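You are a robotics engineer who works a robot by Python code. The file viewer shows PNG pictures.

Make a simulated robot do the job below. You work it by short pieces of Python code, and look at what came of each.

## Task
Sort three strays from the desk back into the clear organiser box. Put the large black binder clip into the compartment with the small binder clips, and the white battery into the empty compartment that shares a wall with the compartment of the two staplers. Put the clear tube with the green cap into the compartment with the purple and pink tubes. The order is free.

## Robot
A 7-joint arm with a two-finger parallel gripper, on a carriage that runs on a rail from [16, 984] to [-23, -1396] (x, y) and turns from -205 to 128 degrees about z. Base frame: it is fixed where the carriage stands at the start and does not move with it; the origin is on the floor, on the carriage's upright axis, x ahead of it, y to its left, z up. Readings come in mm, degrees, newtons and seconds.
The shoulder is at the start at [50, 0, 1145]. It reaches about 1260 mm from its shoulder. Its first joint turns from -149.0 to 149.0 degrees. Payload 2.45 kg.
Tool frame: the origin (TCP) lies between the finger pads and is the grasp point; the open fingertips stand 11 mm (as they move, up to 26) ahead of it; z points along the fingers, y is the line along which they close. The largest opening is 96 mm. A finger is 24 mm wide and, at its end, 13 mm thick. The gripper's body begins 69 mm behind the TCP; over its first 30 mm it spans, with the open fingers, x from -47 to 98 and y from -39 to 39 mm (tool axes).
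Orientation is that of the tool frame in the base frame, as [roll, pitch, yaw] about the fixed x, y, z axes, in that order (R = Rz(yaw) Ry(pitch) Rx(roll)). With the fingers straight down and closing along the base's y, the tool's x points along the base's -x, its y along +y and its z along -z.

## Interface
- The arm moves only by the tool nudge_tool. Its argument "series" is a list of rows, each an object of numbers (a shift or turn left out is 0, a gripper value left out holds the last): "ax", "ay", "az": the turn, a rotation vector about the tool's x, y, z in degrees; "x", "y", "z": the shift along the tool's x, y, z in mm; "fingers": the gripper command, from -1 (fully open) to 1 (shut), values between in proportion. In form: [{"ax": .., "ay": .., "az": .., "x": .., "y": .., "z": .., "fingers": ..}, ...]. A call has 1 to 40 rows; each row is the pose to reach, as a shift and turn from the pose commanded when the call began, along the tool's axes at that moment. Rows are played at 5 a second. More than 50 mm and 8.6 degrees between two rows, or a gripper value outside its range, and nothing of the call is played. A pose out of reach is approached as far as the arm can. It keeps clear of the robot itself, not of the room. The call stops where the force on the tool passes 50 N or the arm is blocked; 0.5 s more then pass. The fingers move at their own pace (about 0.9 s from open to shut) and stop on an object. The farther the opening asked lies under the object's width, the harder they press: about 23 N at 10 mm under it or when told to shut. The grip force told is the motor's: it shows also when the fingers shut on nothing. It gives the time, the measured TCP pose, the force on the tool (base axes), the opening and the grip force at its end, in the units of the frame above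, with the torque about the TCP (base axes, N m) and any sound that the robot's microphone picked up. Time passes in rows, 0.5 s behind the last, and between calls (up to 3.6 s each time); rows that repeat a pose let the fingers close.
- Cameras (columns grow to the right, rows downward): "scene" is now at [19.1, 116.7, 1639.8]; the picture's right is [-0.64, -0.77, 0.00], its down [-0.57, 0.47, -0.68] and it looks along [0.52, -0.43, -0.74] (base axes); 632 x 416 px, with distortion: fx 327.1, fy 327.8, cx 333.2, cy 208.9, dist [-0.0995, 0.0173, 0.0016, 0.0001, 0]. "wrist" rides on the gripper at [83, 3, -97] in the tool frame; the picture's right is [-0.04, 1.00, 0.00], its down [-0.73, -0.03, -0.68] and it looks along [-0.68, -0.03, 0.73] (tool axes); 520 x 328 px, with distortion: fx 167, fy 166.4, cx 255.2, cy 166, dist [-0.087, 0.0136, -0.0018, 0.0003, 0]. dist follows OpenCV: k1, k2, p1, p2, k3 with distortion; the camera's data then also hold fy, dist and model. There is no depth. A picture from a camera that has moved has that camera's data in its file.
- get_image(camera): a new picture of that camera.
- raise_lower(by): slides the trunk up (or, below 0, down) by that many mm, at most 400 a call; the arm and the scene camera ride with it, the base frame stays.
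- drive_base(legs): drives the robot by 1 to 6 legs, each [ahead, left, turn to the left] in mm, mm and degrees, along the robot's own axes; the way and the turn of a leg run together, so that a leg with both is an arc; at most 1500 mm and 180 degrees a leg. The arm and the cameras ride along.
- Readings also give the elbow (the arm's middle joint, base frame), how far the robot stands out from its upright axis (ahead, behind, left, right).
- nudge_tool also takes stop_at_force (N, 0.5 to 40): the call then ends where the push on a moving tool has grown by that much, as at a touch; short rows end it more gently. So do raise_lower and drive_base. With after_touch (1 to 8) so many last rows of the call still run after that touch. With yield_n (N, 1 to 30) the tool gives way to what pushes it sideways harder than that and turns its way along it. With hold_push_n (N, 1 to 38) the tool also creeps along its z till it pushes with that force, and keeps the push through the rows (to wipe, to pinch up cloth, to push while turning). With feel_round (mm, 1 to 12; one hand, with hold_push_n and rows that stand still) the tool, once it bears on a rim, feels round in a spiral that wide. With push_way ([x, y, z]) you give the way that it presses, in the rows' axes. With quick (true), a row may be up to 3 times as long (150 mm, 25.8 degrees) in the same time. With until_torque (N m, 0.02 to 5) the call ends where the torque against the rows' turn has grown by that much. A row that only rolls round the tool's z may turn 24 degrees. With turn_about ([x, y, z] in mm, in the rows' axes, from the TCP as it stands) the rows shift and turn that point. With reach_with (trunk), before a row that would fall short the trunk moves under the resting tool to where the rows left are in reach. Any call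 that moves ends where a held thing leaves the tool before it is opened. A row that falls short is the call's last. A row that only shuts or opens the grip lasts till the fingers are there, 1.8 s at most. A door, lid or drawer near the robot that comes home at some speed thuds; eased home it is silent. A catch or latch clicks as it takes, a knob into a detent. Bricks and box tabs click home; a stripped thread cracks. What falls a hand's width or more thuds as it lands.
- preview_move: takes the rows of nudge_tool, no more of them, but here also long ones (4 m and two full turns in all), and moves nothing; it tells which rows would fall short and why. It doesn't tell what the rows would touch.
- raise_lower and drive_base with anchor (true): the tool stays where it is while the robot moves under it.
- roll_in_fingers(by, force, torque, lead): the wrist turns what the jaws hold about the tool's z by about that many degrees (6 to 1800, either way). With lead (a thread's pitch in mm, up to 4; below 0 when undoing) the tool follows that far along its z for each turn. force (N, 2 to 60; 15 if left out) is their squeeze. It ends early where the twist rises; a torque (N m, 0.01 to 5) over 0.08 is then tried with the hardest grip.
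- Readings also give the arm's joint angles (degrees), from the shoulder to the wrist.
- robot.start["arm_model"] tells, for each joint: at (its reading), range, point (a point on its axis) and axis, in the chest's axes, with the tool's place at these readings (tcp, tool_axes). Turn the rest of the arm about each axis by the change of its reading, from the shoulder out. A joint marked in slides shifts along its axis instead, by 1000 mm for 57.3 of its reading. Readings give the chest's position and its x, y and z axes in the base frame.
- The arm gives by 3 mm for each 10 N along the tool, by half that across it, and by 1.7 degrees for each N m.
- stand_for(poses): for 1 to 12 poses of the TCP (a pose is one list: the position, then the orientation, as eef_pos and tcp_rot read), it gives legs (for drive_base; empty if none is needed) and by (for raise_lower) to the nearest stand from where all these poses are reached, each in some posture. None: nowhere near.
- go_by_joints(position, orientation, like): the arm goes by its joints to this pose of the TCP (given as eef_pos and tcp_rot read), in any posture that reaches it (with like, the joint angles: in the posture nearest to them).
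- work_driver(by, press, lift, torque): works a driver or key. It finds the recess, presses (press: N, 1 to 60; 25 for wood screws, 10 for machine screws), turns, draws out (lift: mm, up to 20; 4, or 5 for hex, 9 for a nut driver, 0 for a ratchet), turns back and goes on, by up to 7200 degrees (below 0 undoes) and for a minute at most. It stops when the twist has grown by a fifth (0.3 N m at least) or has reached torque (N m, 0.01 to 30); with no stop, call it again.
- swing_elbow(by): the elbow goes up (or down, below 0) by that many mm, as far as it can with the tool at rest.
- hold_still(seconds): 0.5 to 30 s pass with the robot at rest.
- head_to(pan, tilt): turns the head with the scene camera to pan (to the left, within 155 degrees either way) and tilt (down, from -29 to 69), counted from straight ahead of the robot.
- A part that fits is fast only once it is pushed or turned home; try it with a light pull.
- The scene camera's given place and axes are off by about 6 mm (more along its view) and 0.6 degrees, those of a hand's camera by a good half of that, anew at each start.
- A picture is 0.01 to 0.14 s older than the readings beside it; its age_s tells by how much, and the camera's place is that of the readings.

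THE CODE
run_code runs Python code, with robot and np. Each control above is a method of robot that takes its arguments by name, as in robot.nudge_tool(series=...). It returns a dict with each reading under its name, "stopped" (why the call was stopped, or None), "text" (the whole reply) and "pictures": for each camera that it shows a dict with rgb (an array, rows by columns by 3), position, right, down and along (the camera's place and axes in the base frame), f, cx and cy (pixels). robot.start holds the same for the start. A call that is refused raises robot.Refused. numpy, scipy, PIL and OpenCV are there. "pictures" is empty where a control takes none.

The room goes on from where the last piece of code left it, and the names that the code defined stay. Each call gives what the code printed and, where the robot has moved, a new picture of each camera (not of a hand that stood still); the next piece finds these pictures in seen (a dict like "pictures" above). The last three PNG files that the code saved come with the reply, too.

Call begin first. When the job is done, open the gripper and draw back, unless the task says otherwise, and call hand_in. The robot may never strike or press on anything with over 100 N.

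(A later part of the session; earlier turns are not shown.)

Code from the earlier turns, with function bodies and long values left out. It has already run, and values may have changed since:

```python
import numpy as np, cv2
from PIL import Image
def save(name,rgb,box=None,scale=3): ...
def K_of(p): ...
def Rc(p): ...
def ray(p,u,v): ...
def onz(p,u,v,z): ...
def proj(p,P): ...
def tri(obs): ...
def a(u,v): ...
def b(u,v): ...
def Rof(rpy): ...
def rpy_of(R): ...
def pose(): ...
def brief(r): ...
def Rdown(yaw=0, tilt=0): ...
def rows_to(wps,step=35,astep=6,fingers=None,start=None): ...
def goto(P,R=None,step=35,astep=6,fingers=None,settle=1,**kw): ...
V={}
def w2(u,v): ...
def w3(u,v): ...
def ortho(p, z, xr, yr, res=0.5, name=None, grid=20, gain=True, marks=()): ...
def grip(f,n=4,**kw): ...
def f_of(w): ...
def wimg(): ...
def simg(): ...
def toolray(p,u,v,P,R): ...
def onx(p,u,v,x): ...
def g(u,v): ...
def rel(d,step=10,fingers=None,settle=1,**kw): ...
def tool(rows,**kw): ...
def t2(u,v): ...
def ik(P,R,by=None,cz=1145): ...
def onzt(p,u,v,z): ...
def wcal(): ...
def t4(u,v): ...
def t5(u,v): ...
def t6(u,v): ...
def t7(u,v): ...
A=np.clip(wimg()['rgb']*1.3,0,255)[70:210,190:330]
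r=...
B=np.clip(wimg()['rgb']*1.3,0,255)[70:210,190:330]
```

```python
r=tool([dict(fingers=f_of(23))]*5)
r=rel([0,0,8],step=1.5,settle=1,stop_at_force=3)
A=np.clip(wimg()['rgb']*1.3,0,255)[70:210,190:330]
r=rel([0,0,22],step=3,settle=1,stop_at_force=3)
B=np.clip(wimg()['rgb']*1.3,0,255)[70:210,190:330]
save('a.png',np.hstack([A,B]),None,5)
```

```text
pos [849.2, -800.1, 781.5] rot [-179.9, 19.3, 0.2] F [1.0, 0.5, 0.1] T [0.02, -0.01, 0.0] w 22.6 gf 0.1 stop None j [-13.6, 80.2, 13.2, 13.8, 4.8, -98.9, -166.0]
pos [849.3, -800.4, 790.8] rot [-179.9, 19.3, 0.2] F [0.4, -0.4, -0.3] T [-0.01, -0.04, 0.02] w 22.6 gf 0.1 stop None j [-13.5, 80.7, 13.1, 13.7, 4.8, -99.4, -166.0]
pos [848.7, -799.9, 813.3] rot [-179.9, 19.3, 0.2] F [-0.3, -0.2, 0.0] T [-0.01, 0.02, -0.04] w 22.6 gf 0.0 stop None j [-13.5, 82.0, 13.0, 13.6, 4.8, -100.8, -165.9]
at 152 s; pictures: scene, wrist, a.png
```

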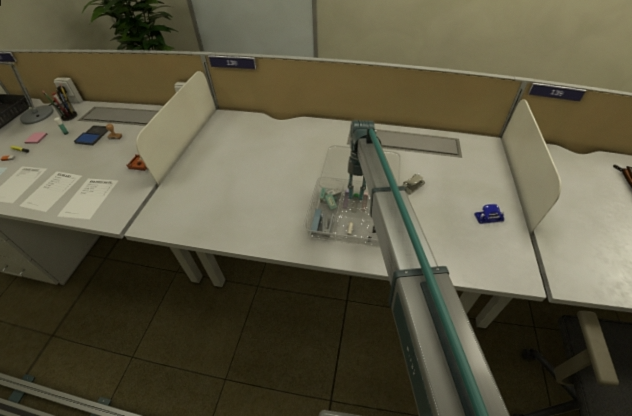

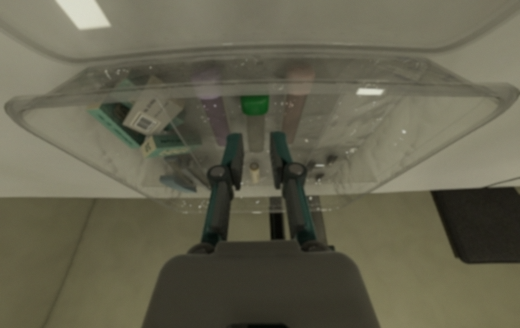

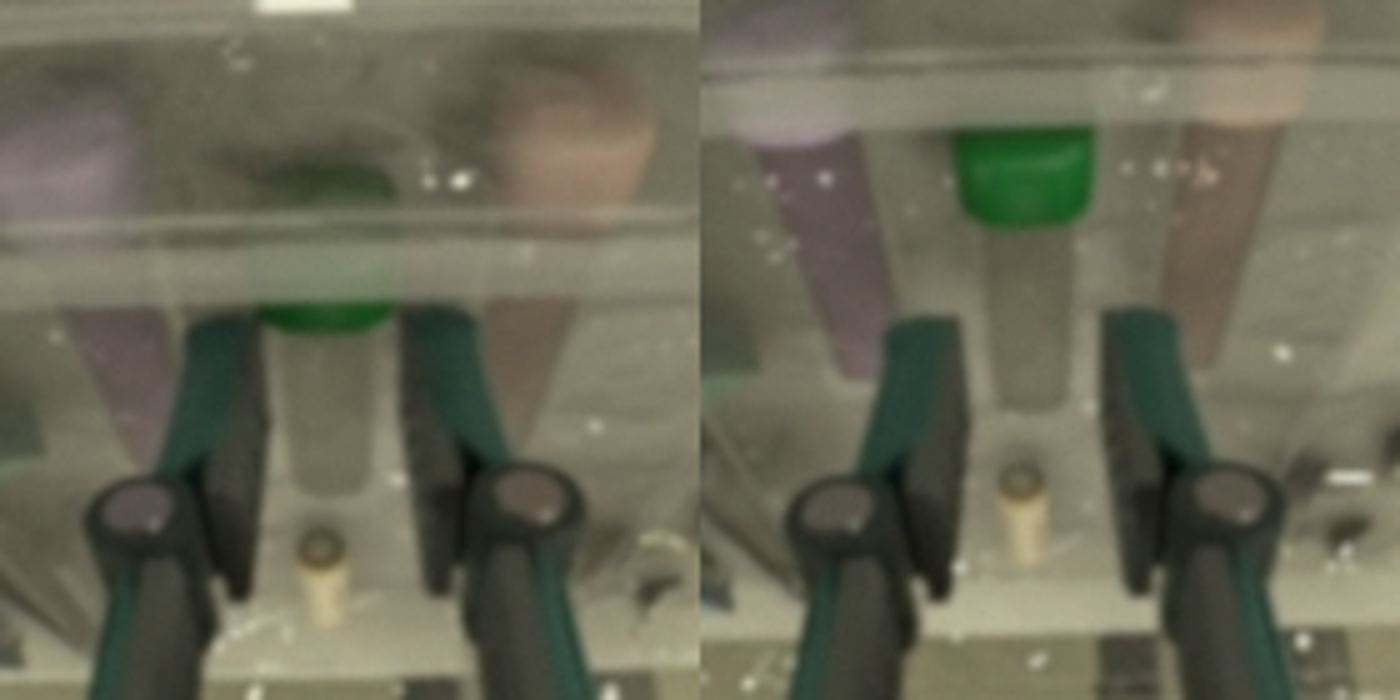

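```python
r=rel([0,0,90],step=15)
r=goto([820,-810,950],Rdown(150,0),step=25,fingers=-1)
r=goto([800,-830,950],Rdown(0,0),step=25,astep=7)
r=goto([800,-830,930],Rdown(0,-15),settle=2)
V['f1']=wimg()
A=ortho(V['w2'],758,(650,930),(-980,-630),0.45,None);B=ortho(V['f1'],758,(650,930),(-980,-630),0.45,None)
Image.fromarray(np.hstack([A,B])).save('a.png')
```

```text
pos [850.5, -800.1, 901.0] rot [-179.9, 19.2, 0.2] F [-0.1, -0.5, 1.4] T [0.02, 0.02, 0.01] w 22.6 gf 0.1 stop None j [-13.5, 87.5, 12.8, 13.4, 4.9, -106.3, -165.4]
pos [818.6, -809.9, 950.3] rot [-179.8, -0.2, -30.2] F [-0.2, 0.7, -0.9] T [0.0, -0.01, -0.01] w 95.8 gf 0.1 stop None j [-14.7, 91.6, 9.8, 10.4, 0.0, -91.4, -134.5]
pos [800.7, -830.6, 951.3] rot [179.8, -0.2, -179.9] F [0.0, -0.2, 0.6] T [0.02, 0.0, 0.0] w 95.8 gf 0.1 stop None j [-13.5, 91.6, 9.3, 9.8, 0.2, -91.7, 14.1]
pos [800.2, -830.0, 928.5] rot [-179.9, -15.1, -180.0] F [0.6, -0.2, -0.4] T [0.0, 0.02, 0.01] w 95.8 gf 0.1 stop None j [-12.7, 89.5, 10.8, 11.3, 3.5, -104.2, 13.7]
at 162 s; pictures: scene, wrist, a.png
```

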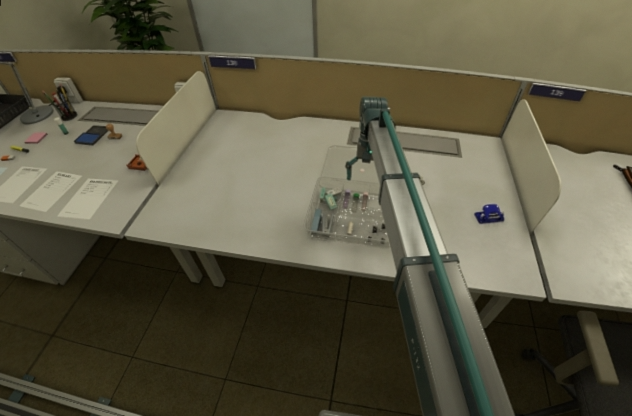

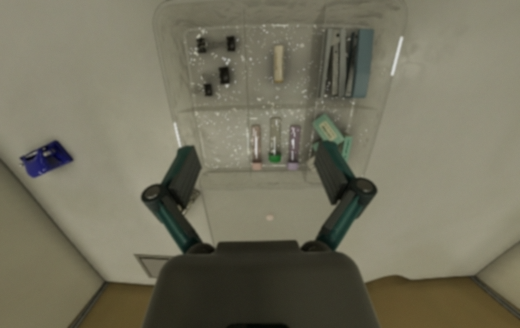

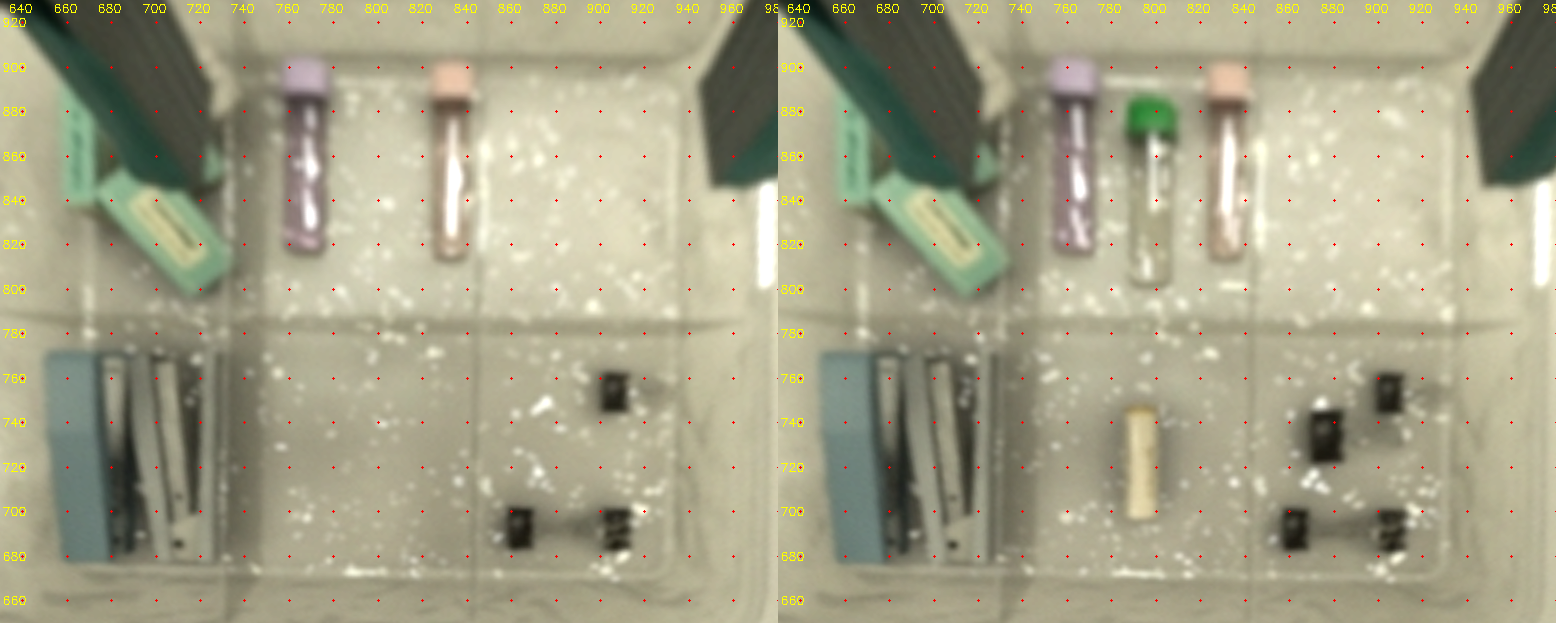

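```python
r=goto([640,-900,1050],Rdown(0,0),step=25)
r=goto([540,-1080,1060],Rdown(0,0),step=25)
r=brief(robot.hold_still(seconds=2))
save('a.png',np.clip(simg()['rgb']*1.3,0,255),(270,120,530,270),5)
```

```text
pos [640.3, -899.6, 1051.1] rot [179.9, -0.1, -179.9] F [0.3, -0.6, -0.5] T [0.01, 0.0, 0.0] w 95.8 gf 0.0 stop None j [-10.9, 101.2, 4.7, 5.2, 0.1, -101.3, 11.6]
pos [537.5, -1078.2, 1060.0] rot [-179.9, -0.1, -179.8] F [-0.4, -0.1, 0.3] T [-0.04, 0.04, 0.0] w 95.8 gf 0.2 stop None j [6.7, 104.4, 1.6, 2.1, -0.1, -104.4, -6.2]
pos [537.5, -1078.4, 1059.9] rot [-179.8, -0.2, -179.9] F [0.3, 0.2, -0.5] T [-0.02, 0.01, 0.01] w 95.8 gf 0.0 stop None j [6.7, 104.4, 1.6, 2.1, -0.3, -104.4, -6.1]
at 168 s; pictures: scene, wrist, a.png
```

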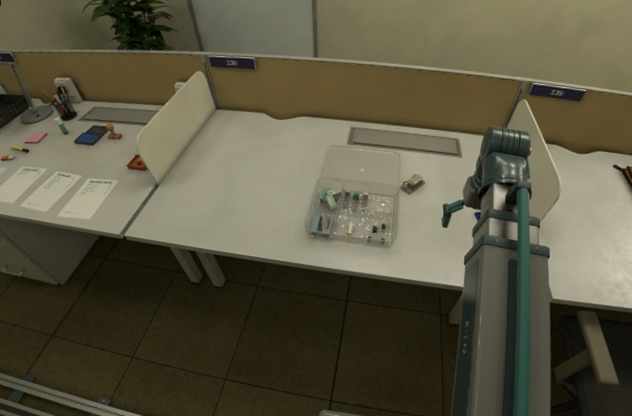

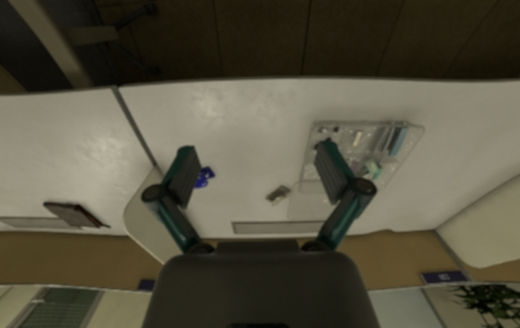

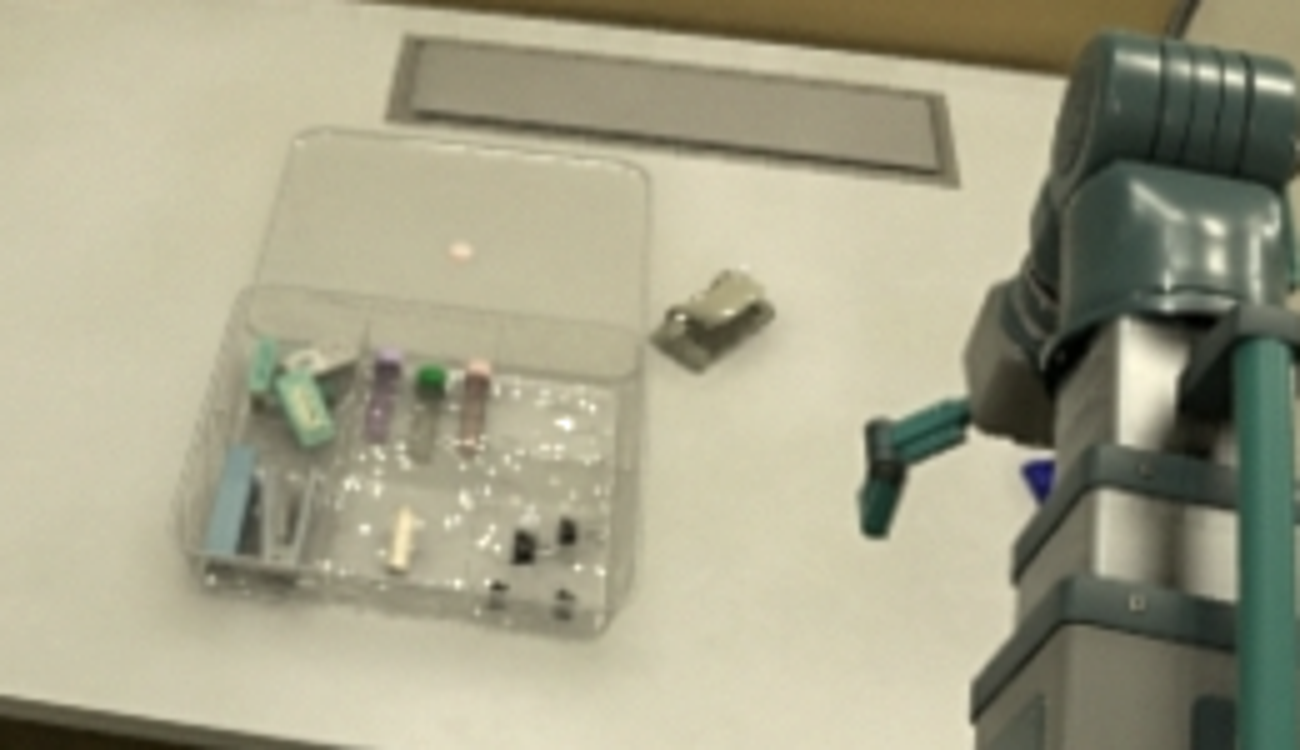

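Request:
hand_in()

```text
Handed in.
```

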